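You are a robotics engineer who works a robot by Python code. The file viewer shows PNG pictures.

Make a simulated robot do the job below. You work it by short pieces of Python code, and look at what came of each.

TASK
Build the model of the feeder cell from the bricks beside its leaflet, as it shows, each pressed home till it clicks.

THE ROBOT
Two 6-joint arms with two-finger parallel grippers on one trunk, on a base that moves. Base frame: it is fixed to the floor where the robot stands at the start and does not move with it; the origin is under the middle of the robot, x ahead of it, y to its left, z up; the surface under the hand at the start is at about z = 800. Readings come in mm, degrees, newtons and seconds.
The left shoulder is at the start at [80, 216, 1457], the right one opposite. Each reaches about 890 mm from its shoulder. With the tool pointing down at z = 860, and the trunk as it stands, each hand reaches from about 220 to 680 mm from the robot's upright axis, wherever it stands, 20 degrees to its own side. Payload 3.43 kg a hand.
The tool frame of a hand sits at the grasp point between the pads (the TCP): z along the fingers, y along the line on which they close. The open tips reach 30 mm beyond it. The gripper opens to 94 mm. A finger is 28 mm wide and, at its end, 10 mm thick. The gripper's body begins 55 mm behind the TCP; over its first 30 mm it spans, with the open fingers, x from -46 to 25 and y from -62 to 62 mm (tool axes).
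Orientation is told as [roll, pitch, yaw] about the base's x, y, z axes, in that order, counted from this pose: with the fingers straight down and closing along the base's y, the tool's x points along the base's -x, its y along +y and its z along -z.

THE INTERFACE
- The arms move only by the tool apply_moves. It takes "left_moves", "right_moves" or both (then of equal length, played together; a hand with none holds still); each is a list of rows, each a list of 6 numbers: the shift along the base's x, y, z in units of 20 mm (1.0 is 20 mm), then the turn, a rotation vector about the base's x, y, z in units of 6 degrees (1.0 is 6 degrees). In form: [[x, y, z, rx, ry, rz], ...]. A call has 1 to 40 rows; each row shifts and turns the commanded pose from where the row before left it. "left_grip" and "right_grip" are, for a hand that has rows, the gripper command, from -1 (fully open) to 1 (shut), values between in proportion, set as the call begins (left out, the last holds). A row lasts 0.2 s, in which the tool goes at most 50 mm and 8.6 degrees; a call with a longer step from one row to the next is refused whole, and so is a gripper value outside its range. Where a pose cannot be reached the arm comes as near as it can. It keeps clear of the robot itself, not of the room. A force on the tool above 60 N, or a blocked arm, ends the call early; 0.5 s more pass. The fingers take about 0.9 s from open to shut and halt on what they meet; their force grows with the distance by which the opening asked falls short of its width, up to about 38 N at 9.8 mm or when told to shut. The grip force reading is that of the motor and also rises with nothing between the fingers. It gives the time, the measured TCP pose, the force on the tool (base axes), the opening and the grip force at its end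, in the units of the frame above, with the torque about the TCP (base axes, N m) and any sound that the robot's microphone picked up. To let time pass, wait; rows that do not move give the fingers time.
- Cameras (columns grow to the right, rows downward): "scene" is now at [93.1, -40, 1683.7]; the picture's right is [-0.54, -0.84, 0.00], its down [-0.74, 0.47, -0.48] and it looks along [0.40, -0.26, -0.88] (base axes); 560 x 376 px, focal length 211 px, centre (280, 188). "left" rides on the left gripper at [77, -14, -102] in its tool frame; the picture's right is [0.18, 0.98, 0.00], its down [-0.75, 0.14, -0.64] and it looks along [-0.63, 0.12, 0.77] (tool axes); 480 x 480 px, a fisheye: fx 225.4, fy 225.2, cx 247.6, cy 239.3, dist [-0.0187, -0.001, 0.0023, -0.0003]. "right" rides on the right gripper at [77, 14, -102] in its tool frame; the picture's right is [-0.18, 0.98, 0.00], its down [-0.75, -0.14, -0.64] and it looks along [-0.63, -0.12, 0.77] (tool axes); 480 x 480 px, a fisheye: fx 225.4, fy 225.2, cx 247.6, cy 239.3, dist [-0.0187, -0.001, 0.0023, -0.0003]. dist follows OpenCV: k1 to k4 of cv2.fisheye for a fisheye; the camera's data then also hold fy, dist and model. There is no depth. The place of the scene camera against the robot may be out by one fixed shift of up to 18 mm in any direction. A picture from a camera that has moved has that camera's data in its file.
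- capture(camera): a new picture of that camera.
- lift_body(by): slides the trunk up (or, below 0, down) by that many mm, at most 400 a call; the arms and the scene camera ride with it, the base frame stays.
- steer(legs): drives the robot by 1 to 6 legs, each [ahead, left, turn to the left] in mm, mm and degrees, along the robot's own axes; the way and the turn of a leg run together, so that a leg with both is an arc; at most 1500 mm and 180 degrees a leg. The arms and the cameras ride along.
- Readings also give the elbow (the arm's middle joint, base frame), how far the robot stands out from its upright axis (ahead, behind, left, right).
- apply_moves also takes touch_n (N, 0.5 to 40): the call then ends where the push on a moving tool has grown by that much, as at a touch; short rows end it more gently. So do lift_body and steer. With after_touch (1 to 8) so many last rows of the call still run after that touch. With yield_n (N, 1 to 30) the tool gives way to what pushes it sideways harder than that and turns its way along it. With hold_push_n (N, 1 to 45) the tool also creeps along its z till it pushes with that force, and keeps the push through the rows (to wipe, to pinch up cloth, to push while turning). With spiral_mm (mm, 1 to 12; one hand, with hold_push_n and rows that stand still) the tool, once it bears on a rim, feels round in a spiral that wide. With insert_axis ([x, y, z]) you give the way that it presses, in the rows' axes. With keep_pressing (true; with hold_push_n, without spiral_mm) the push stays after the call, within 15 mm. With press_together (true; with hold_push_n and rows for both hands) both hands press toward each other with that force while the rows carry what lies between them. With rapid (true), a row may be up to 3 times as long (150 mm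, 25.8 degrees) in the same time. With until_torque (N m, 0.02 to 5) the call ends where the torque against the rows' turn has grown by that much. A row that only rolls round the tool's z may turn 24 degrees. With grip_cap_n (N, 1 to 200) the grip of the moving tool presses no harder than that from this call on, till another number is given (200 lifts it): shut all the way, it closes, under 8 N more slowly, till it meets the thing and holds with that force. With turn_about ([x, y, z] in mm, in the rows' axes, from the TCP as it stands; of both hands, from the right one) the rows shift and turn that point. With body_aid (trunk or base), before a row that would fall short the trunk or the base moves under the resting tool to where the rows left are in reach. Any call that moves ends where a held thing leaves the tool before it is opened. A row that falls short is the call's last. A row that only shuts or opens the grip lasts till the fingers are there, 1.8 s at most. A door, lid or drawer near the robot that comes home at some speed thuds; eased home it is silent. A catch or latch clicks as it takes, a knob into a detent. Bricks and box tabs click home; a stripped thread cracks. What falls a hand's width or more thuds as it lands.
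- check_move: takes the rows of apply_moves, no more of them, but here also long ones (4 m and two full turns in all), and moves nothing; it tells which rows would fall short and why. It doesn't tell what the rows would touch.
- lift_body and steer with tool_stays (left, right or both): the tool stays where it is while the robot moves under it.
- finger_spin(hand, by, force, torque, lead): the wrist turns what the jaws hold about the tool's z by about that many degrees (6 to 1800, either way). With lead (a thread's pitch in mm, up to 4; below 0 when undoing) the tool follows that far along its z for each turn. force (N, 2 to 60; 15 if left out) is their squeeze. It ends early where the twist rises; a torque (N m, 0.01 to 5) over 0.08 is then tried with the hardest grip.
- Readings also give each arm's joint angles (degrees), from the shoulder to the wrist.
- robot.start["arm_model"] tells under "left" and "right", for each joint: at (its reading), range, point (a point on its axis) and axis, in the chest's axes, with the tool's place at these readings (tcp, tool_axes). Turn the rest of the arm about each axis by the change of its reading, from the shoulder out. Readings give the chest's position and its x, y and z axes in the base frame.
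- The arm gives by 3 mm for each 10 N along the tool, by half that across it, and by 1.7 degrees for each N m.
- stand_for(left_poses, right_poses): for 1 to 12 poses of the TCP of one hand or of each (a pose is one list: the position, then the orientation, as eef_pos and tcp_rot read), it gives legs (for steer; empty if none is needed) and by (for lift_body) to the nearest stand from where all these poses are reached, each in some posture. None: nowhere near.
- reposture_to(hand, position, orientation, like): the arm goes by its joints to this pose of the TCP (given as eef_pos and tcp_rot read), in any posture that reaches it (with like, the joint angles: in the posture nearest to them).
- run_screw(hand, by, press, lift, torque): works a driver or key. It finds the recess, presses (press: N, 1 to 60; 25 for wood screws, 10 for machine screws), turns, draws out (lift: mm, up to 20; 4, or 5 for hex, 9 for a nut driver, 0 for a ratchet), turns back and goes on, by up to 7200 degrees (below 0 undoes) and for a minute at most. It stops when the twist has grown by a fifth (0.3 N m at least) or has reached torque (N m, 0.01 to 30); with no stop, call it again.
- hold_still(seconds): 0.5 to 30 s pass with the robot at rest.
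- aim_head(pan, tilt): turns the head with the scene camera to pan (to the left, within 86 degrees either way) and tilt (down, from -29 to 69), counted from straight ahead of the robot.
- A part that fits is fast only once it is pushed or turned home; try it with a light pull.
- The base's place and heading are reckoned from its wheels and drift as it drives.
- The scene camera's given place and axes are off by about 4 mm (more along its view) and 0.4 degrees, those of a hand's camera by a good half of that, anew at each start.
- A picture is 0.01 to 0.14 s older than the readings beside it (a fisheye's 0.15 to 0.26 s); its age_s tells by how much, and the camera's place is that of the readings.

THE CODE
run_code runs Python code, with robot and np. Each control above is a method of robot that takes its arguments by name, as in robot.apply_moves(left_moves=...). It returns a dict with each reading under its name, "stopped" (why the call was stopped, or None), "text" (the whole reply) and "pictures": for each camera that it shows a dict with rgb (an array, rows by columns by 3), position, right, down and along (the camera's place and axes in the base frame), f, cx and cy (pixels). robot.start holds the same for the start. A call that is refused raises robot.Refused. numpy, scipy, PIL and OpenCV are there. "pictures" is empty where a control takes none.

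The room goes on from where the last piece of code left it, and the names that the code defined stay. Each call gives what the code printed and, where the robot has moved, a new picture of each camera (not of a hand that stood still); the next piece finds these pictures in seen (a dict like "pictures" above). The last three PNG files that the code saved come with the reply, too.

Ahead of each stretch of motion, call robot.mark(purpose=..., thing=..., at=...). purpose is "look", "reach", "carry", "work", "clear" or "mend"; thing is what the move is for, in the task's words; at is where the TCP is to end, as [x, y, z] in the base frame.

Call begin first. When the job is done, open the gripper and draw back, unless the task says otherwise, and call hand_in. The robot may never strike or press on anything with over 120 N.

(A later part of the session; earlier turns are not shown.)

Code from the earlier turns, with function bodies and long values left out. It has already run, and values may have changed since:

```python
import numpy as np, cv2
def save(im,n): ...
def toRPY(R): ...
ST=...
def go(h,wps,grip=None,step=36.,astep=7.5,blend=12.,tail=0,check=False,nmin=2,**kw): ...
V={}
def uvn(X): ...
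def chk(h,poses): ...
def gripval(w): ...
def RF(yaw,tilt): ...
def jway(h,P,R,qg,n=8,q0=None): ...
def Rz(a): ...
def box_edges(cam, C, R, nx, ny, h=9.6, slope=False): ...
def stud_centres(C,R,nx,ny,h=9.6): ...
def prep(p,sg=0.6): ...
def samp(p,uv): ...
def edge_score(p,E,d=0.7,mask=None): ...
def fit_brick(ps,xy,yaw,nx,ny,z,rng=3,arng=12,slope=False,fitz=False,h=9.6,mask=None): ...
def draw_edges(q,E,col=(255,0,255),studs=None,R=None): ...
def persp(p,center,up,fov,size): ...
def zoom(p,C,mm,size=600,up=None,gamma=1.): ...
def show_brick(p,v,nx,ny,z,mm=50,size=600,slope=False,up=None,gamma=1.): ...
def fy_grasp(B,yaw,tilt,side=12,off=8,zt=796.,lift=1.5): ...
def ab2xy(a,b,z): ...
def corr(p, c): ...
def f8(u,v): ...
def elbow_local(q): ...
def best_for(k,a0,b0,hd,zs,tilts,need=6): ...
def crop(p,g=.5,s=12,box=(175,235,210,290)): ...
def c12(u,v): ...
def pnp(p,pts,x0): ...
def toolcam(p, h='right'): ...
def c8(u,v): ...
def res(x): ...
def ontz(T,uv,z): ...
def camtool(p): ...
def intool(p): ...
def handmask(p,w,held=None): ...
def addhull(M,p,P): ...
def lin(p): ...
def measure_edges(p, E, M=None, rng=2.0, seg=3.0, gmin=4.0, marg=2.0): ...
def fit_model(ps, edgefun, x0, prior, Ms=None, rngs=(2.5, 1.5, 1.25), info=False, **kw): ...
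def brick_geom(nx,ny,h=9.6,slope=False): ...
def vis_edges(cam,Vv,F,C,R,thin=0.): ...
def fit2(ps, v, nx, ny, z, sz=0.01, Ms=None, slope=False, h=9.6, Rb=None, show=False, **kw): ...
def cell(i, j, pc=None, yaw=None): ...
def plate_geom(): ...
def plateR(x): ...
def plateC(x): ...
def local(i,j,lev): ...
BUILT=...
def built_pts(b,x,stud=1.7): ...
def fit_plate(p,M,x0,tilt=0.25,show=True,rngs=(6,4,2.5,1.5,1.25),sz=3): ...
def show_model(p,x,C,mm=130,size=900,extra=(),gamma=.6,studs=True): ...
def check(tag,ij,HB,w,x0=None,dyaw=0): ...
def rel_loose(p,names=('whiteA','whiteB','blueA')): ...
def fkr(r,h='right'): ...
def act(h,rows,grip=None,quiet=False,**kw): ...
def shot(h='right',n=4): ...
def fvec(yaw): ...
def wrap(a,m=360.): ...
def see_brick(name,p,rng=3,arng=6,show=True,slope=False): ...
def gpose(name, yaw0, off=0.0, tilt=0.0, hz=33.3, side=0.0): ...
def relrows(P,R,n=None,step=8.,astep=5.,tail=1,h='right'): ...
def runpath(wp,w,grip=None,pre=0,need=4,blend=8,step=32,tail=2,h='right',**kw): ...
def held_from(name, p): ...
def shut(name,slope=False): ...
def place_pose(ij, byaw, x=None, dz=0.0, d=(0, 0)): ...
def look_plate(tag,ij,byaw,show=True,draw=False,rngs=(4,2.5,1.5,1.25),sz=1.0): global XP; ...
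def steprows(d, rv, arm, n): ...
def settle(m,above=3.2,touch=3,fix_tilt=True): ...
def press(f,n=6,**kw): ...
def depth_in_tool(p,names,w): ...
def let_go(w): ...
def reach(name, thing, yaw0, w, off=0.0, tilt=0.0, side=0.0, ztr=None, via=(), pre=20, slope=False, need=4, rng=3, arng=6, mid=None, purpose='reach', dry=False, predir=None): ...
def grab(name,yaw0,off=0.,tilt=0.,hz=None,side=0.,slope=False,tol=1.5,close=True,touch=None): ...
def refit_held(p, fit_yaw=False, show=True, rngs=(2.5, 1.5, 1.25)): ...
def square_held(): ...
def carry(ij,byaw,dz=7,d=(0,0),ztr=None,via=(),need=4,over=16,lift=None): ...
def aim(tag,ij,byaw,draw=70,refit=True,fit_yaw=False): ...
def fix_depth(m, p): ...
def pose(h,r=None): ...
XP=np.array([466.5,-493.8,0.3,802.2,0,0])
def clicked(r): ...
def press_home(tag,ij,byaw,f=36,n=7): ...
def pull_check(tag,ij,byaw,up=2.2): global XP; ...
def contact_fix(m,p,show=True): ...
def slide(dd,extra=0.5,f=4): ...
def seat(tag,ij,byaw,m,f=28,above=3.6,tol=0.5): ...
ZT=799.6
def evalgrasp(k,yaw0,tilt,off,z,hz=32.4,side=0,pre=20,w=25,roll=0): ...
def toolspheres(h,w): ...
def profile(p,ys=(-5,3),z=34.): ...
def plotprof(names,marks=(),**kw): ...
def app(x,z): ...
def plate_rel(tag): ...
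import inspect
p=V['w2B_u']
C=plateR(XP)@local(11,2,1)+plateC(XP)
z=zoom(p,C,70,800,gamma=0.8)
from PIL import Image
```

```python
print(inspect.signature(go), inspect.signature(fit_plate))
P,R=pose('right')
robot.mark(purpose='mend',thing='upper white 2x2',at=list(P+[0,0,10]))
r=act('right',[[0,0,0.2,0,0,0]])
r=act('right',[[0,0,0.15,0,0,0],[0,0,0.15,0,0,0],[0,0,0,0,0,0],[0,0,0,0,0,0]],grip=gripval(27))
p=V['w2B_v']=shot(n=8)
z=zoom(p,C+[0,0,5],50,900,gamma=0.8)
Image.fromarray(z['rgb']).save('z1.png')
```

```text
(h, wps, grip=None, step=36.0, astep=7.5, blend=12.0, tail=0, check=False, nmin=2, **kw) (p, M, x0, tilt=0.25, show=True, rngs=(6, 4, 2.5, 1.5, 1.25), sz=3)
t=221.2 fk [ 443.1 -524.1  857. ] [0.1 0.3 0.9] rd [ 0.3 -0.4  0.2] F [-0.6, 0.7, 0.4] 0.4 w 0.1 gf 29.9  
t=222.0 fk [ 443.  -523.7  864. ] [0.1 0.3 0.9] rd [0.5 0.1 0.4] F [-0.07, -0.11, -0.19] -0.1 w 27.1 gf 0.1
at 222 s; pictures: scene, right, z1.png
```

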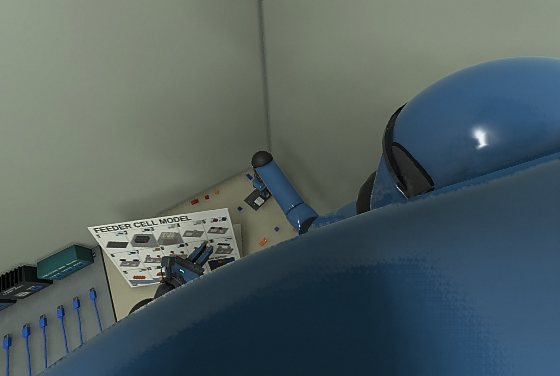

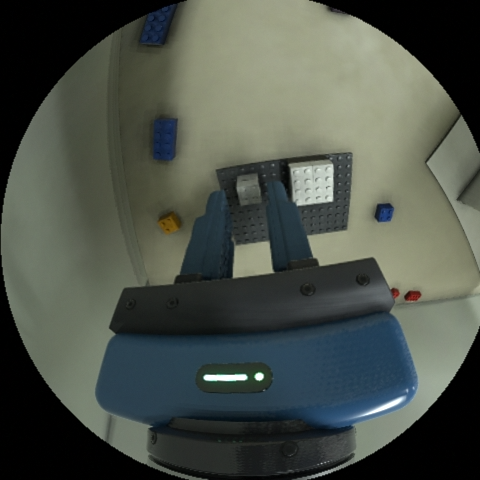

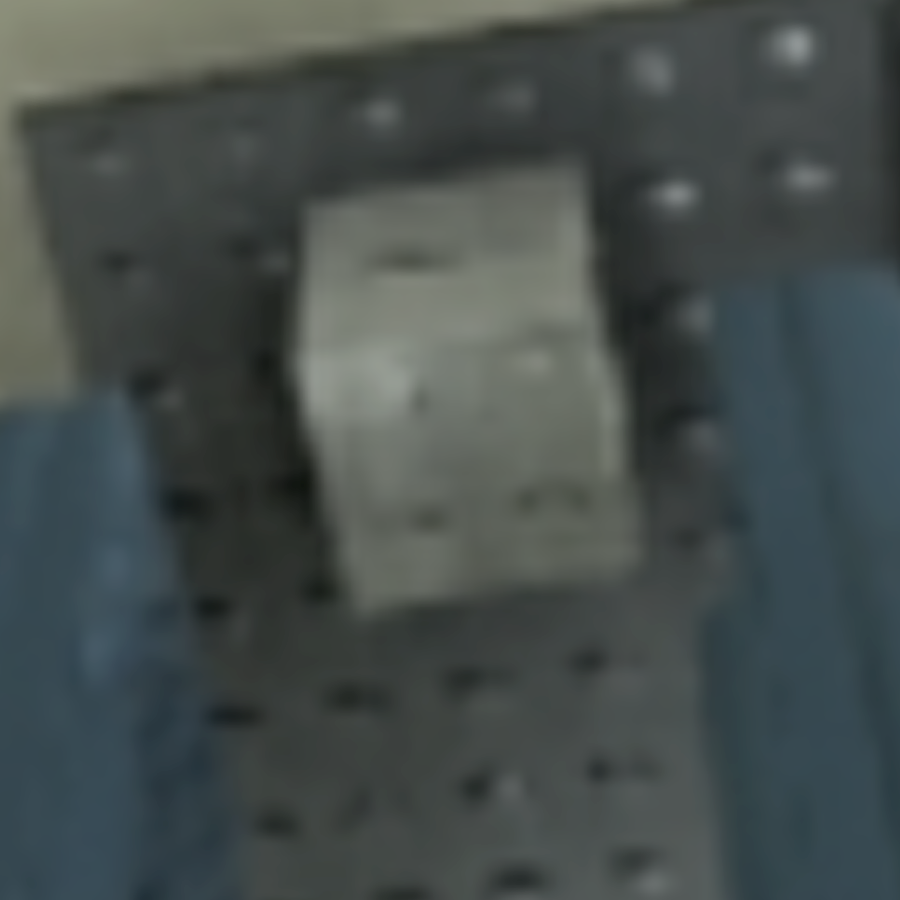

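```python
import dis, io
import types
p=V['w2B_v']
M=handmask(p,p['w'])
tmp=BUILT[:]; BUILT.append(('t',11,2,1,2,2,0,False))
x=fit_plate(p,M,[XP[0],XP[1],XP[2],ZT+3.2,-0.1,0.4],sz=1,show=True)
im=show_model(p,x,plateR(x)@local(11,2,1)+plateC(x)+[0,0,5],mm=50,size=900,gamma=0.8)
BUILT[:]=tmp
T=plateR(x)@local(11,2,1)+plateC(x)
print('place',T, 'x',x)
v=fit2([p],[T[0],T[1],x[2]],2,2,T[2]+1.5,sz=0.3,Ms=[M],show=True)
print(v)
save(im,'m.png')
```

```text
plate [ 466.27 -491.35    0.44  801.33   -0.05    0.46   -0.08] sd [0.37 0.09 0.08 0.64 0.13 0.17 0.2 ] n 77 rms 0.16
place [ 442.59000396 -523.52322734  811.15401365] x [ 466.26694978 -491.3496502     0.43766082  801.3344836    -0.05201232    0.45979374]
   fit [ 442.65 -523.32    1.3   812.64    0.06] sd [0.2  0.07 0.75 0.3  0.08] n 24 rms 0.24
[ 442.64692302 -523.32467982    1.29848096  812.64031055]
at 222 s; pictures: m.png
```

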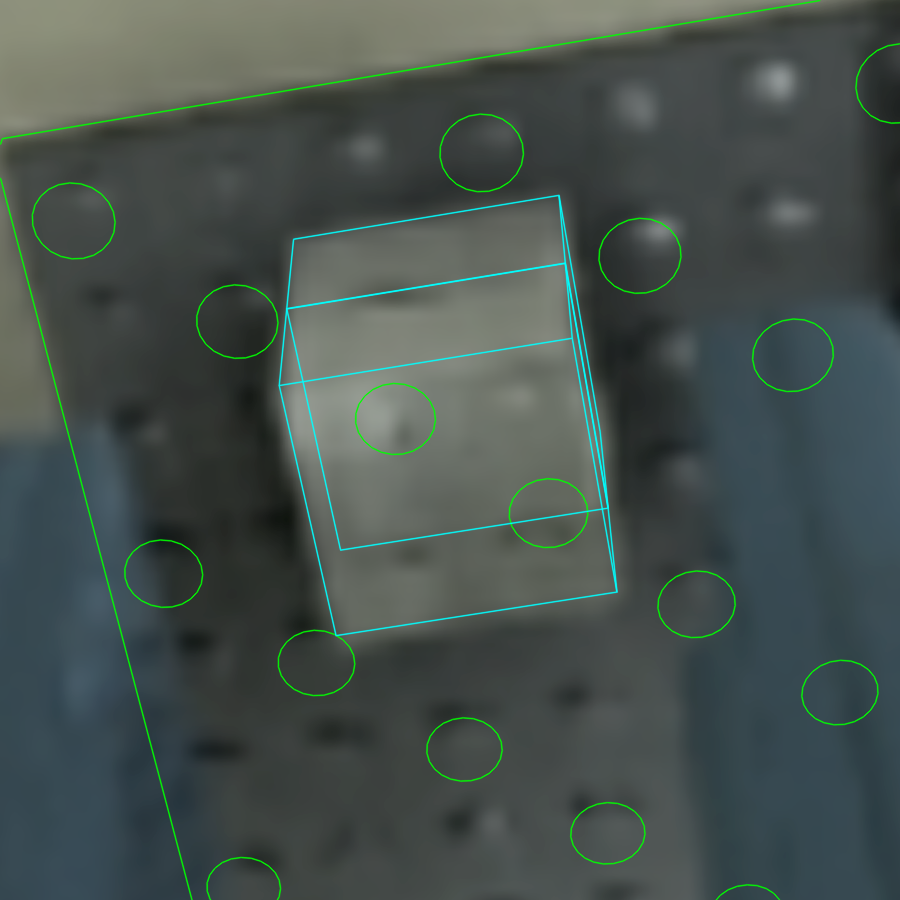

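```python
P,R=camtool(p)
Bc=np.array([v[0],v[1],v[3]])
d=Bc+[0,0,33.6]-P
print(P,toRPY(R),d)
P0,R0=pose('right')
robot.mark(purpose='mend',thing='upper white 2x2',at=list(P0+d))
rows=[[*(d/20/3),0,0,0]]*3+[[0]*6]*2
r=act('right',rows)
p=V['w2B_pre2']=shot(n=8)
M=handmask(p,p['w'])
x=fit_plate(p,M,[XP[0],XP[1],XP[2],ZT+3.2,-0.1,0.4],sz=1,show=True)
T=plateR(x)@local(11,2,1)+plateC(x)
v=fit2([p],[T[0],T[1],x[2]],2,2,T[2]+1.5,sz=0.3,Ms=[M],show=True)
P,R=camtool(p); print('brick vs place',np.array([v[0],v[1],v[3]])-T,'brick in tool',R.T@(np.array([v[0],v[1],v[3]])-P))
save(zoom(p,T+[0,0,5],50,900,gamma=0.8)['rgb'],'z1.png')
```

```text
[ 443.02652424 -523.67975478  863.96936419] [0.05644844 0.34179071 0.88287369] [ -0.37960123   0.35507496 -17.72905364]
t=223.1 fk [ 443.7 -524.   845.9] [0.  0.2 0.4] rd [ 0.8 -0.3  0.7] F [0.11, -0.13, -0.01] 0.0 w 27.1 gf 0.0  
   plate [ 466.75 -491.39    0.9   801.78   -0.03    0.47   -0.11] sd [0.31 0.08 0.07 0.49 0.13 0.16 0.19] n 77 rms 0.14
   fit [ 443.48 -523.59    0.49  813.08    0.24] sd [0.2  0.06 0.59 0.3  0.08] n 23 rms 0.28
brick vs place [0.14525717 0.16178424 1.493871  ] brick in tool [-0.11036818  0.38447477 32.84017023]
at 223 s; pictures: scene, right, z1.png
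```

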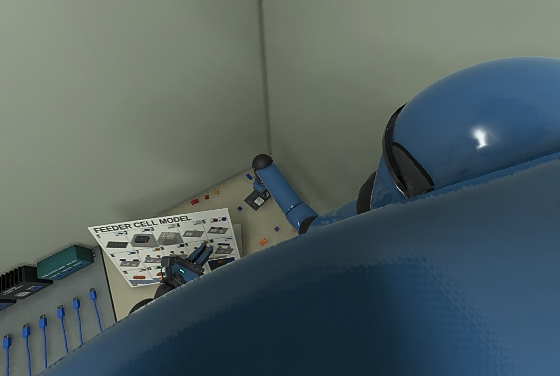

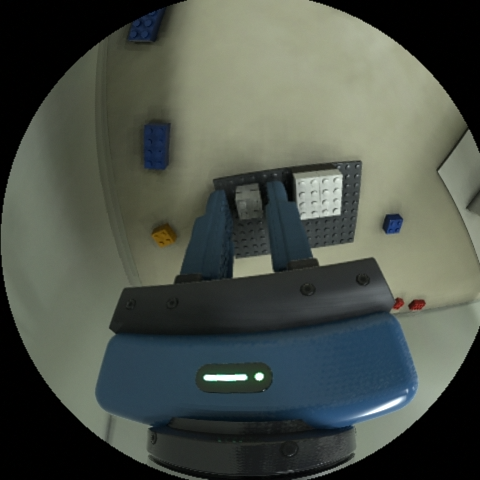

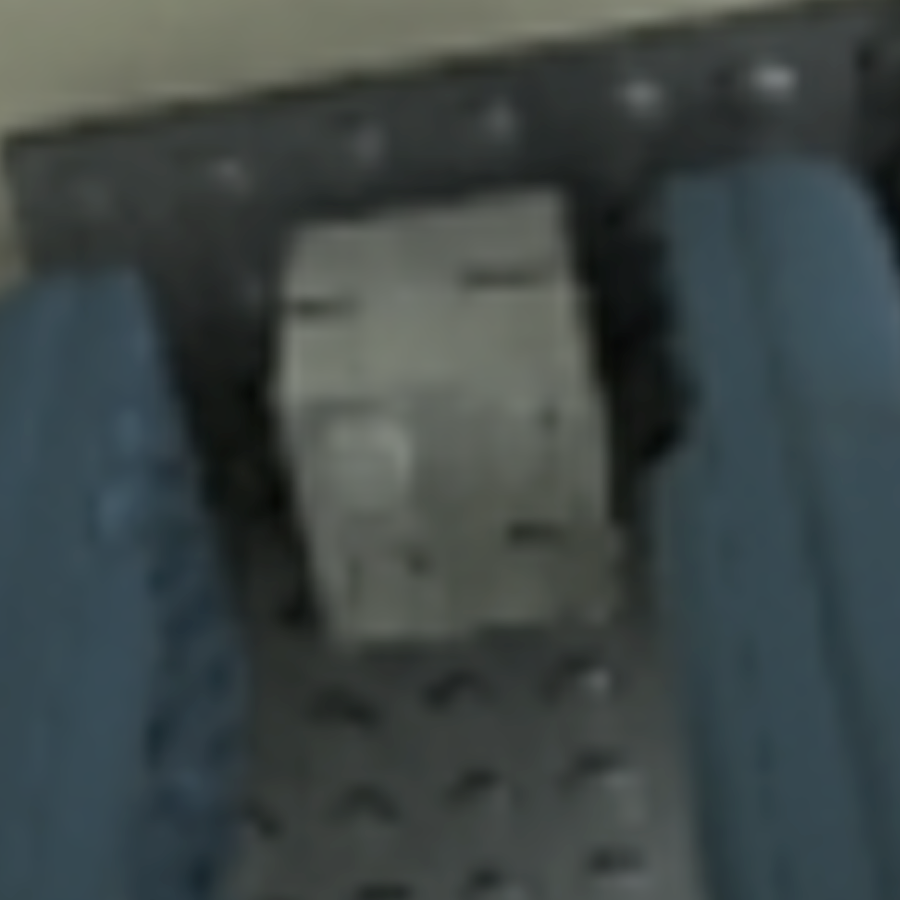

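```python
dis.dis(shut)
```

```text
14           RESUME                   0

 15           LOAD_GLOBAL              1 (act + NULL)
              LOAD_CONST               1 ('right')
              LOAD_CONST               2 (0.0)
              BUILD_LIST               1
              LOAD_CONST               3 (6)
              BINARY_OP                5 (*)
              BUILD_LIST               1
              LOAD_CONST               4 (1)
              LOAD_CONST               3 (6)
              LOAD_CONST               5 (('grip', 'grip_cap_n'))
              CALL_KW                  4
              STORE_FAST               2 (r)

 16           LOAD_GLOBAL              3 (shot + NULL)
              LOAD_CONST               3 (6)
              LOAD_CONST               6 (('n',))
              CALL_KW                  1
              COPY                     1
              STORE_FAST               3 (p)
              LOAD_GLOBAL              4 (V)
              LOAD_FAST                0 (name)
              LOAD_CONST               7 ('_held')
              BINARY_OP                0 (+)
              STORE_SUBSCR
              LOAD_GLOBAL              6 (BK)
              LOAD_FAST                0 (name)
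              BINARY_SUBSCR
              STORE_FAST               4 (b)
              LOAD_GLOBAL              9 (camtool + NULL)
              LOAD_FAST                3 (p)
              CALL                     1
              UNPACK_SEQUENCE          2
              STORE_FAST_STORE_FAST   86 (P, R)

 17           LOAD_FAST                4 (b)
              LOAD_CONST               8 ('v')
              BINARY_SUBSCR
              LOAD_ATTR               11 (copy + NULL|self)
              CALL                     0
              STORE_FAST_LOAD_FAST   118 (v, R)
              LOAD_CONST               0 (None)
              LOAD_CONST               0 (None)
              BUILD_SLICE              2
              LOAD_CONST               4 (1)
              BUILD_TUPLE              2
              BINARY_SUBSCR
              STORE_FAST_LOAD_FAST   135 (y, v)
              LOAD_CONST               0 (None)
              LOAD_CONST               9 (2)
              COPY                     3
              COPY                     3
              COPY                     3
              BINARY_SLICE
              LOAD_FAST                8 (y)
              LOAD_CONST               0 (None)
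              LOAD_CONST               9 (2)
              BINARY_SLICE
              LOAD_GLOBAL             12 (np)
              LOAD_ATTR               15 (array + NULL|self)
              LOAD_FAST                7 (v)
              LOAD_CONST              10 (0)
              BINARY_SUBSCR
              LOAD_FAST                7 (v)
              LOAD_CONST               4 (1)
              BINARY_SUBSCR
              LOAD_GLOBAL             16 (ZT)
              LOAD_CONST              11 (5)
              BINARY_OP                0 (+)
              BUILD_LIST               3
              CALL                     1
              LOAD_FAST                5 (P)
              BINARY_OP               10 (-)
              LOAD_FAST                8 (y)
              BINARY_OP                4 (@)
              BINARY_OP                5 (*)
              BINARY_OP               23 (-=)
              SWAP                     4
              SWAP                     3
              SWAP                     2
              STORE_SLICE
              LOAD_FAST_LOAD_FAST    116 (v, b)
              LOAD_CONST               8 ('v')
              STORE_SUBSCR

 18           LOAD_GLOBAL             19 (see_brick + NULL)
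              LOAD_FAST_LOAD_FAST      3 (name, p)
              LOAD_CONST              10 (0)
              LOAD_FAST                1 (slope)
              LOAD_CONST              12 (('rng', 'slope'))
              CALL_KW                  4
              POP_TOP
              LOAD_GLOBAL             21 (held_from + NULL)
              LOAD_FAST_LOAD_FAST      3 (name, p)
              CALL                     2
              UNPACK_SEQUENCE          2
              STORE_FAST_STORE_FAST  154 (hb, hR)
              LOAD_GLOBAL             23 (print + NULL)
              LOAD_CONST              13 ('   held')
              LOAD_GLOBAL             12 (np)
              LOAD_ATTR               25 (round + NULL|self)
              LOAD_FAST                9 (hb)
              LOAD_CONST               9 (2)
              CALL                     2
              LOAD_CONST              14 ('yaw off %.2f')
              LOAD_GLOBAL             27 (wrap + NULL)
              LOAD_FAST                4 (b)
              LOAD_CONST               8 ('v')
              BINARY_SUBSCR
              LOAD_CONST               9 (2)
              BINARY_SUBSCR
              LOAD_GLOBAL             29 (toRPY + NULL)
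              LOAD_FAST                6 (R)
              CALL                     1
              LOAD_CONST               9 (2)
              BINARY_SUBSCR
              BINARY_OP               10 (-)
              LOAD_CONST              15 (90.0)
              CALL                     2
              BINARY_OP                6 (%)
              CALL                     3
              POP_TOP

 19           LOAD_CONST              16 (0.05)
              LOAD_FAST                9 (hb)
              LOAD_CONST               4 (1)
              STORE_SUBSCR

 20           LOAD_GLOBAL             31 (dict + NULL)
              LOAD_FAST_LOAD_FAST      9 (name, hb)
              LOAD_FAST_LOAD_FAST    164 (hR, b)
              LOAD_CONST              17 ('nx')
              BINARY_SUBSCR
              LOAD_FAST                4 (b)
              LOAD_CONST              18 ('ny')
              BINARY_SUBSCR
              LOAD_FAST                1 (slope)
              LOAD_CONST              19 (('name', 'hb', 'R', 'nx', 'ny', 'slope'))
              CALL_KW                  6
              LOAD_GLOBAL             32 (ST)
              STORE_ATTR              17 (held)

 21           LOAD_GLOBAL             37 (save + NULL)
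              LOAD_GLOBAL             39 (show_brick + NULL)
              LOAD_FAST_LOAD_FAST     52 (p, b)
              LOAD_CONST               8 ('v')
              BINARY_SUBSCR
              LOAD_FAST                4 (b)
              LOAD_CONST              17 ('nx')
              BINARY_SUBSCR
              LOAD_FAST                4 (b)
              LOAD_CONST              18 ('ny')
              BINARY_SUBSCR
              LOAD_GLOBAL             16 (ZT)
              LOAD_FAST                4 (b)
              LOAD_CONST              17 ('nx')
              BINARY_SUBSCR
              LOAD_CONST               3 (6)
              COMPARE_OP              18 (bool(<))
              POP_JUMP_IF_FALSE        2 (to L1)
              LOAD_CONST              20 (60)
              JUMP_FORWARD             1 (to L2)
      L1:     LOAD_CONST              21 (110)
      L2:     LOAD_CONST              22 (600)
              LOAD_CONST              23 (0.6)
              LOAD_FAST                1 (slope)
              LOAD_CONST              24 (('gamma', 'slope'))
              CALL_KW                  9
              LOAD_CONST              25 ('g.png')
              CALL                     2
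              POP_TOP

 22           LOAD_GLOBAL             32 (ST)
              LOAD_ATTR               34 (held)
              RETURN_VALUE
at 223 s; pictures: none, as the robot has not moved
```

```python
def short(f):
    out=[]
    for i in dis.get_instructions(f):
        if i.opname in('RESUME','PUSH_NULL','PRECALL','CACHE','NOP','COPY_FREE_VARS','MAKE_CELL'): continue
        o=i.opname
        if o.startswith('LOAD') : out.append(str(i.argrepr).replace('NULL + ','').replace(' + NULL','').replace('NULL|self + ','').replace(' + NULL|self',''))
        elif o.startswith('STORE'): out.append('->'+str(i.argrepr)+';')
        elif o=='BINARY_OP' or o=='COMPARE_OP': out.append(i.argrepr)
        elif o.startswith('CALL'): out.append('C%s'%i.arg)
        elif o=='BINARY_SUBSCR': out.append('[]')
        elif o=='POP_TOP': out.append(';')
        else: out.append(o.lower().replace('pop_jump_','j').replace('build_','b')+(str(i.arg) if i.arg is not None else ''))
    print(f.__name__+': '+' '.join(out)+'\n')
for g in [pull_check,seat,settle,slide,press_home,look_plate,contact_fix,aim,refit_held,held_from,carry,square_held,let_go,act,clicked]: short(g)
```

```text
0 0 0 blist6 0.0 blist1 6 * 0.0 blist1 6 * blist3 True ('quiet',) C3 ->r1; look_plate tag 'b' + ij, byaw False 4 ('show', 'sz') C5 ->m1; pose 'right' C1 0 [] 2 [] ->z1, X1; ->XP; m0 0 [] 2 [] m1 0 [] 2 [] - ->gap; print '   pull: force before %.1f after %.1f, hand rose %.1f, gap grew %.2f' r0 'right_force' [] 2 [] r1 'right_force' [] 2 [] z1, z0 - gap btuple4 % r0 get|self 'heard' C1 r1 get|self 'heard' C1 C3 ; gap 1.0 bool(>) jif_false12 print '   NOT FAST?' C1 ; return_const6 act 'right' 0 0 up 0.4 - unary_negative 20 / 0 0 0 blist6 blist1 True ('quiet',) C3 ; ST held ->H; BUILT append|self H 'name' [] ij 0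 [] ij 1 [] ij 2 [] H 'nx' [] H 'ny' [] byaw, H 'slope' [] btuple8 C1 ; return_const3

seat: settle m, above 2 np abs|self m 2 [] C1 max|self C0 0.6 > ('above', 'touch', 'fix_tilt') C4 ->r; look_plate tag 't' + ij, byaw 70 False ('draw', 'show') C5 ->m; contact_fix m V tag 't' + [] C2 ->dd; r 'stopped' [] to_bool jif_true15 print '   no touch' C1 ; False m btuple2 return_value np linalg norm|self dd None 2 binary_slice C1 2.5 bool(>) jif_false15 print '   far off' C1 ; False m btuple2 return_value np linalg norm|self dd None 2 binary_slice C1 tol bool(>) jif_false127 m 0 [] 2 [] ->z0; slide dd C1 ; look_plate tag 's' + ij, byaw False ('show',) C4 ->m2, m2; 0 [] 2 [] z0 - ->sunk; print '   sank %.2f' sunk % C1 ; sunk 0.3 bool(<) jif_false64 contact_fix m2 V tag 's' + [] C2 ->dd; np linalg norm|self dd None 2 binary_slice C1 0.45 bool(>) jif_false4 False m2 btuple2 return_value press_home tag 'p' + ij, byaw f C4 return_value

settle: m unpack_sequence4 ->d, ya; ->tl, arm; min d 2 [] above + 0 C2 ->down; max int np ceil|self np linalg norm|self d 0 [] d 1 [] down blist3 C1 3 / C1 C1 2 C2 ->n; tl 0 [] fix_tilt * tl 1 [] fix_tilt * ya blist3 ->rv; steprows d 0 [] d 1 [] down blist3 rv, arm n C4 blist0 (0, 0, -0.04, 0, 0, 0) list_extend1 blist1 7 * + ->rows; act 'right' rows, touch ('touch_n',) C3 return_value

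slide: np linalg norm|self dd None 2 binary_slice C1 ->L, dd; None 2 binary_slice L / L, extra + * ->v; max int np ceil|self L, extra + 0.5 / C1 C1 2 C2 ->n; abs toRPY pose 'right' C1 1 [] C1 1 [] C1 2 bool(>) jif_false11 dict blist0 (0, 0, -1) list_extend1 ('insert_axis',) C1 jump_forward1 bmap0 ->kw; act 'right' 0.0 blist1 6 * blist1 2 * v 0 [] 20 / n / v 1 [] 20 / n / 0 0 0 0 blist6 blist1 n * + 0.0 blist1 6 * blist1 2 * + btuple2 'hold_push_n' f bmap1 kw dict_merge1 C1 return_value

press_home: robot mark|self 'work' ST thing list pose 'right' C1 0 [] blist0 (0, 0, 1.5) list_extend1 - C1 ('purpose', 'thing', 'at') C3 ; press f, n C2 ->r; print '   moment' r 'right_moment' [] C2 ; look_plate tag, ij byaw False ('show',) C4 ->m; clicked r C1 m btuple2 return_value

look_plate: shot 6 ('n',) C1 copy1 ->p; V tag ->; camtool p C1 unpack_sequence2 ->P, R; ST held ->H, P; R, H 'hb' [] @ + ->Bw, R; H 'R' [] @ ->Rb; brick_geom H 'nx' [] H 'ny' [] 11.3 C3 0 [] H 'R' [] T @ H 'hb' [] + ->hull; handmask p, p 'w' [] hull ('held',) C3 ->M; Rz toRPY R C1 2 [] C1 np array|self blist0 (-0.1, 0.4, 0) list_extend1 C1 @ ->t0; fit_plate p, M XP 0 [] XP 1 [] XP 2 [] ZT 3.2 + t0 0 [] t0 1 [] blist6 show, rngs sz ('show', 'rngs', 'sz') C6 ->x; x copy|self C0 ->XP; 0 XP 4 None ->; plateR x C1 local ij C0 @ plateC x C1 + ->tgt; tgt Bw - ->d; wrap x 2 [] byaw + np degrees|self np arctan2|self Rb (1, 0) [] Rb (0, 0) [] C2 C1 - C1 ->ya; np degrees|self np cross|self Rb None None bslice2 2 btuple2 [] blist0 (0, 0, 1) list_extend1 C2 C1 ->tl; print '   to go' np round|self d 2 C2 'yaw %.2f' ya % 'tilt' np round|self tl None 2 binary_slice 2 C2 C5 ; draw to_bool jif_false65 save show_model p x Bw blist0 (0, 0, 3) list_extend1 + draw 1 bool(>) jif_false2 draw jump_forward1 110 800 box_edges p 'position'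 [] Bw, Rb H 'nx' [] H 'ny' [] 9.6 H 'slope' [] C7 blist1 False ('studs',) C7 'm.png' C2 ; d ya tl Bw, P - btuple4 return_value

contact_fix: m 0 [] ->d; camtool p C1 unpack_sequence2 ->P, R; P, R ST held 'hb' [] @ + p 'position' [] - ->s, d; s 1.7 d 2 [] + s 2 [] / * - ->dd; show to_bool jif_false32 print '   if on the studs:' np round|self dd 2 C2 C2 ; dd return_value

aim: refit to_bool jif_false87 refit_held shot 6 ('n',) C1 fit_yaw C2 unpack_sequence3 unpack_sequence2 ->c, Q; ->x, sd; sd 0 [] 0.3 bool(<) jif_false19 c ST held 'hb' ->; fit_yaw to_bool jif_false28 sd 1 [] 0.8 bool(<) jif_false19 Q ST held 'R' ->; look_plate tag, ij byaw, draw ('draw',) C4 return_value

refit_held: ST held ->H; camtool p C1 unpack_sequence2 ->P; ->R; brick_geom H 'nx' [] H 'ny' [] 9.6 H 'slope' [] C4 unpack_sequence2 ->Vv; ->F; handmask p, p 'w' [] C2 ->M, H; 'hb' [] copy|self C0 ->hb0; H 'R' [] copy|self C0 ->hR0; hR0 np array|self blist0 (0, 0, 1.0) list_extend1 C1 @ ->f; np cross|self blist0 (0, 1, 0) list_extend1 f unary_negative C2 ->ex; ex f hR0 hb0 btuple4 <code object st at 0x7f38b154c3f0, file "<string>", line 6> make_function set_function_attribute8 ->st; F P R Vv st btuple5 <code object ef at 0x55f303f3cde0, file "<string>", line 7> make_function set_function_attribute8 ->ef; fit_model p, ef 0 0 blist2 2 fit_yaw to_bool jif_false2 3 jump_forward1 0.01 blist2 M, rngs True 1.2 2.0 ('rngs', 'info', 'marg', 'seg') C9 unpack_sequence5 ->x, sd; ->n, rms; ->Ob; show to_bool jif_false60 print '   held refit' np round|self x 2 C2 'sd' np round|self sd 2 C2 'n' n 'rms %.2f' rms % C7 ; st x None 2 binary_slice C1 x, sd btuple3 return_value

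held_from: camtool p C1 unpack_sequence2 ->P, R; BK name [] 'v' [] ->v, R; T np array|self v 0 [] v 1 [] ZT blist3 C1 P - @ R T Rz v 2 [] C1 @ btuple2 return_value

carry: place_pose ij, byaw dz, d ('dz', 'd') C4 unpack_sequence2 ->P, R; pose 'right' C1 unpack_sequence2 ->p0, Ra; ztr copy1 to_bool jif_true24 ; max P 2 [] over + p0 2 [] 26 + C2 ->ztr; robot mark|self 'carry' ST thing list place_pose ij, byaw C2 0 [] C1 ('purpose', 'thing', 'at') C3 ; lift jif_not_none45 np array|self p0 0 [] p0 1 [] min ztr, p0 2 [] 45 + C2 blist3 C1 jump_forward28 p0 np array|self lift float C2 + ->A; np array|self P 0 [] P 1 [] ztr blist3 C1 ->B, A; B - blist0 (1, 1, 0) list_extend1 * ->u, u; np linalg norm|self u C1 /= ->u; runpath A, Ra btuple2 blist1 list via C1 + B, u 6 * + R btuple2 P, R btuple2 blist2 + ST last 'right_gripper_width' [] 1 200 1 need 7 ('grip', 'grip_cap_n', 'pre', 'need', 'blend') C7 return_value

square_held: ST held ->H, H; 'R' [] ->Q, Q; T np array|self blist0 (0, 1, 0.0) list_extend1 C1 @ ->y; wrap np degrees|self np arctan2|self y 1 [] y 0 [] C2 C1 90.0 C2 ->a, Q; Rz a C1 @ ->Q; Q T np array|self blist0 (0, 1, 0.0) list_extend1 C1 @ ->y; np round|self y C1 ->k, Q; Rot align_vectors|self y blist1 k blist1 C2 0 [] as_matrix|self C0 @ H 'R' ->; -0.18 H 'hb' [] 1 ->; return_const0

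let_go: pose 'right' C1 unpack_sequence2 ->p0, _; robot mark|self 'clear' ST thing list p0 blist0 (0, 0, 25) list_extend1 + C1 ('purpose', 'thing', 'at') C3 ; act 'right' 0.0 blist1 6 * blist1 2 * gripval w C1 True ('grip', 'quiet') C4 ; return_const0

act: h '_moves' + rows bmap1 ->a; grip jif_none16 float grip C1 a, h '_grip' + ->; robot apply_moves () bmap0 a dict_merge1 kw dict_merge1 C1 ->r, r; ST ->last; ST log append|self h, rows kw, r items|self C0 get_iter k v swap3 bmap0 swap2 get_iter for_iter15 unpack_sequence2 ->k, v; k 'pictures' bool(!=) jif_true2 jump_backward13 k, v map_add2 jump_backward17 end_for ; swap3 ->v; ->k; btuple4 C1 ; quiet to_bool jif_true227 pose h C1 unpack_sequence2 ->p, R; print 't=%.1f' r 'time' [] % 'fk' np round|self p 1 C2 np round|self toRPY R C1 1 C2 'rd' np round|self np array|self r, h '_eef_pos' + [] C1 p - 1 C2 'F' r get|self h '_mean force' + r, h '_force' + [] C2 r, h '_force' + [] 2 [] 'w' r, h '_gripper_width' + [] 'gf' r, h '_grasp_force' + [] r get|self 'heard' C1 to_bool jif_false8 'HEARD %s' r 'heard' [] % jump_forward1 '' r 'stopped' [] copy1 to_bool jif_true2 ; '' None 150 binary_slice C15 ; r return_value swap2 ; swap3 ->v; ->k; reraise0

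clicked: 'click' str r get|self 'heard' '' C2 C1 contains_op0 return_value
at 223 s; pictures: none, as the robot has not moved
```

```python
ST.thing='upper white 2x2'
P0,R0=pose('right')
robot.mark(purpose='work',thing=ST.thing,at=list(P0+[0,0,3]))
r=act('right',[[0.0]*6],grip=1,grip_cap_n=6)
pa=V['w2B_h2']=shot(n=8)
r=act('right',[[0,0,0.075,0,0,0]]*2+[[0.0]*6]*2,grip=1,grip_cap_n=20)
pb=V['w2B_h3']=shot(n=8)
def cr(p,box=(215,170,285,240),s=10,g=0.8):
    im=Image.fromarray(p['rgb']).crop(box).resize(((box[2]-box[0])*s,(box[3]-box[1])*s),Image.BICUBIC)
    return (255*(np.asarray(im)/255.)**g).astype(np.uint8)
save(np.hstack([cr(pa),cr(pb)]),'z1.png')
```

```text
t=224.5 fk [ 443.8 -524.1  846.1] [0.  0.1 0.2] rd [ 0.9 -0.3  0.7] F [-0.1, -0.12, 0.14] 0.4 w 15.4 gf 5.6  
t=225.4 fk [ 443.1 -523.1  848.5] [0.  0.2 0.2] rd [ 0.6 -0.1 -0. ] F [0.25, 0.41, 0.22] -0.6 w 14.9 gf 16.6
at 225 s; pictures: scene, right, z1.png
```

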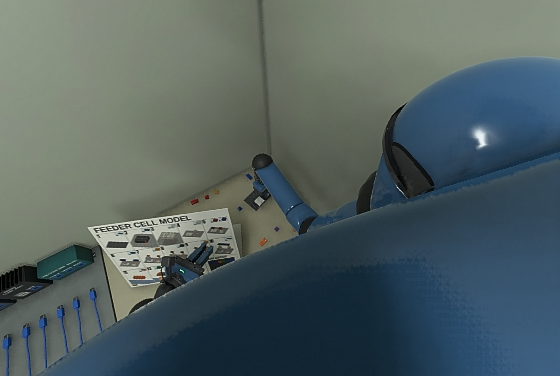

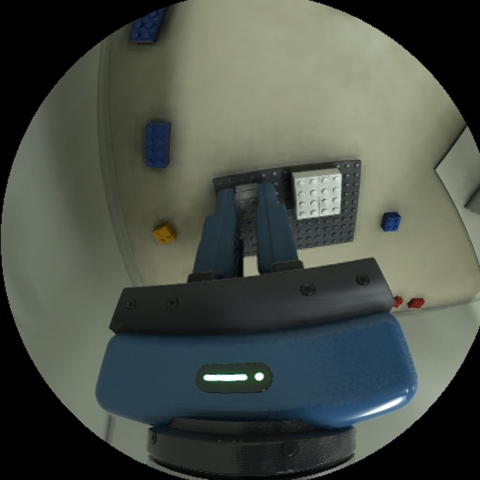

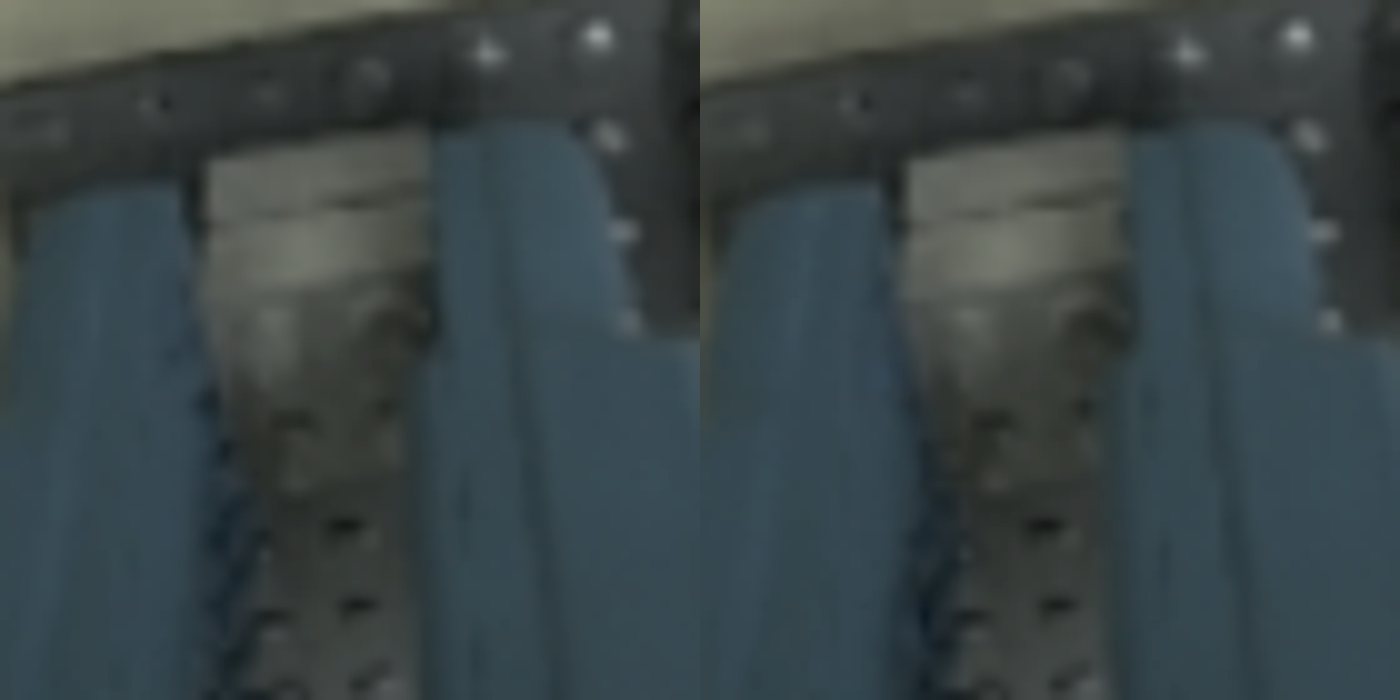

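```python
for h,rows,kw,r in ST.log[-32:]:
    print(round(r['time'],1),len(rows),{k:v for k,v in kw.items()},'heard',r.get('heard'),'F',r[h+'_force'],'pos',r[h+'_eef_pos'],'w',r[h+'_gripper_width'],(r['stopped'] or '')[:50])
print(ST.log[-1][3]['text'])
```

```text
180.8 1 {'grip_cap_n': 6} heard None F [-0.3, 0.1, 1.6] pos [361.2, -521.0, 832.7] w 15.3 
182.9 10 {'grip_cap_n': 200} heard None F [-0.1, 0.1, 0.3] pos [442.1, -523.9, 841.2] w 14.4 
185.2 9 {'touch_n': 2} heard None F [0.3, 0.1, -0.4] pos [441.6, -524.4, 837.9] w 14.4 stopped in row 9 (right hand): the force on the to
187.0 8 {'hold_push_n': 4} heard None F [0.4, -0.2, 3.6] pos [443.5, -524.3, 837.5] w 14.4 
188.6 7 {'hold_push_n': 26} heard click F [-8.3, 0.3, 23.7] pos [443.3, -524.6, 835.6] w 14.4 
190.0 6 {'hold_push_n': 1} heard None F [0.1, -0.2, 0.4] pos [443.7, -524.9, 835.6] w 14.4 
190.7 3 {} heard None F [-0.9, -0.1, -0.3] pos [443.6, -524.6, 835.5] w 14.4 
191.2 1 {} heard None F [0.4, -0.4, -0.5] pos [443.9, -524.6, 836.1] w 14.4 
192.2 2 {} heard None F [0.4, 0.7, 0.0] pos [442.5, -523.0, 835.4] w 23.7 
193.3 3 {} heard None F [0.1, 0.3, -0.4] pos [443.0, -525.4, 867.7] w 23.7 
195.3 10 {} heard None F [0.0, -0.2, 0.3] pos [585.9, -444.6, 853.3] w 25.2 
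198.2 7 {} heard None F [-0.7, -0.6, 0.2] pos [585.0, -444.2, 832.4] w 25.2 
200.1 1 {'grip_cap_n': 6} heard None F [-0.1, 0.0, -0.7] pos [585.6, -445.2, 834.1] w 14.8 
202.7 12 {'grip_cap_n': 200} heard None F [-0.5, -0.5, -0.6] pos [435.9, -526.0, 851.5] w 14.6 
204.7 9 {'touch_n': 2} heard None F [0.2, 0.6, 0.6] pos [436.9, -525.6, 848.2] w 14.6 stopped in row 8 (right hand): the force on the to
206.3 7 {'hold_push_n': 4} heard None F [-1.3, 0.0, 5.1] pos [437.5, -523.9, 846.8] w 14.6 
207.9 7 {'hold_push_n': 26} heard None F [-6.2, 0.2, 26.2] pos [437.5, -523.8, 846.7] w 14.6 
209.1 5 {'hold_push_n': 38} heard None F [-9.2, 0.1, 37.2] pos [437.2, -524.7, 846.3] w 14.6 
210.5 6 {'hold_push_n': 32} heard None F [-4.9, 1.0, 32.6] pos [437.6, -524.7, 846.2] w 14.6 
211.9 6 {'hold_push_n': 1} heard None F [0.0, -0.1, 1.7] pos [436.9, -525.0, 846.5] w 14.6 
212.9 2 {} heard None F [-0.1, 0.3, 0.6] pos [437.3, -524.5, 845.3] w 24.4 
214.0 5 {} heard None F [0.0, 0.0, 0.0] pos [442.5, -523.9, 857.1] w 24.4 
214.8 1 {} heard None F [0.2, 0.5, 0.7] pos [442.5, -524.0, 856.9] w 0.1 
216.0 9 {'touch_n': 2} heard None F [-1.0, -1.1, 0.8] pos [441.6, -525.1, 855.0] w 0.1 stopped in row 3 (right hand): the force on the to
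217.8 8 {'hold_push_n': 4} heard None F [-1.3, -1.3, 4.6] pos [443.2, -523.8, 856.0] w 0.1 
219.2 6 {'hold_push_n': 28} heard None F [-5.6, -0.5, 28.0] pos [443.2, -523.7, 855.8] w 0.1 
220.8 6 {'hold_push_n': 1.5} heard None F [0.4, 0.1, 2.2] pos [442.9, -523.3, 855.6] w 0.1 
221.2 1 {} heard None F [-0.6, 0.7, 0.4] pos [443.4, -524.5, 857.2] w 0.1 
222.0 4 {} heard None F [-0.1, -0.1, -0.1] pos [443.5, -523.6, 864.4] w 27.1 
223.1 5 {} heard None F [-0.1, 0.7, 0.0] pos [444.5, -524.3, 846.6] w 27.1 
224.5 1 {'grip_cap_n': 6} heard None F [0.3, -0.6, 0.4] pos [444.7, -524.4, 846.8] w 15.4 
225.4 4 {'grip_cap_n': 20} heard None F [0.1, -1.0, -0.6] pos [443.7, -523.2, 848.5] w 14.9 
time: 225.4
left_eef_pos: [379.1, -179.2, 1001.7]
left_tcp_rot: [-0.4, 60.2, 107.7]
left_force: [0.0, -0.7, 0.6]
left_mean force: [0.01, -0.08, -0.18]
left_moment: [0.01, -0.02, 0.02]
left_gripper_width: 14.9
left_grasp_force: 24.4
left_joint angles: [9.5, -34.2, 0.0, 126.0, 57.1, -69.3, 104.5]
left_elbow: [10.9, 30.5, 1131.8]
right_eef_pos: [443.7, -523.2, 848.5]
right_tcp_rot: [0.0, 0.4, 0.9]
right_force: [0.1, -1.0, -0.6]
right_mean force: [0.25, 0.41, 0.22]
right_moment: [-0.04, -0.01, -0.02]
right_gripper_width: 14.9
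right_grasp_force: 16.6
right_joint angles: [0.6, 8.1, 0.0, 80.8, 0.0, -89.4, -17.9]
right_elbow: [141.4, -430.9, 1099.3]
right joints allow a turn about the tool's z of: [190.0, -150.0]
trunk travel left (down, up): [-783.0, 57.0]
robot x, y, heading: [42.2, -175.1, -16.5]
stands out: [533.0, 399.0, 378.0, 328.0]
chest position: [42.1, -175.7, 1450.0]
chest axes: [[0.9592, -0.2828, -0.0002], [0.2828, 0.9592, 0.0], [0.0001, -0.0001, 1.0]]
head pan, tilt: [-32.4, 61.3]
at 225 s; pictures: none, as the robot has not moved
```

```python
P0,R0=pose('right')
robot.mark(purpose='work',thing=ST.thing,at=list(P0-[0,0,4]))
r=act('right',[[0,0,-0.06,0,0,0]]*2,grip=1,grip_cap_n=200)
pb2=shot(n=8)
r=press(42,8)
print(r['right_moment'],r.get('heard'))
pc=V['w2B_h4']=shot(n=8)
save(np.hstack([cr(pb2),cr(pc)]),'z1.png')
```

```text
t=226.3 fk [ 443.6 -523.6  846.1] [-0.   0.1  0.1] rd [ 0.4 -0.2 -0.4] F [1.0, 0.1, 0.1] 0.1 w 14.7 gf 37.6  
t=228.1 fk [ 443.4 -524.3  845.4] [-0.2 -0.2  0. ] rd [ 0.4 -0.  -0.8] F [-6.65, 0.6, 31.49] 41.8 w 14.7 gf 38.7 HEARD click 
[0.02, 0.23, -0.05] click
at 228 s; pictures: scene, right, left, z1.png
```

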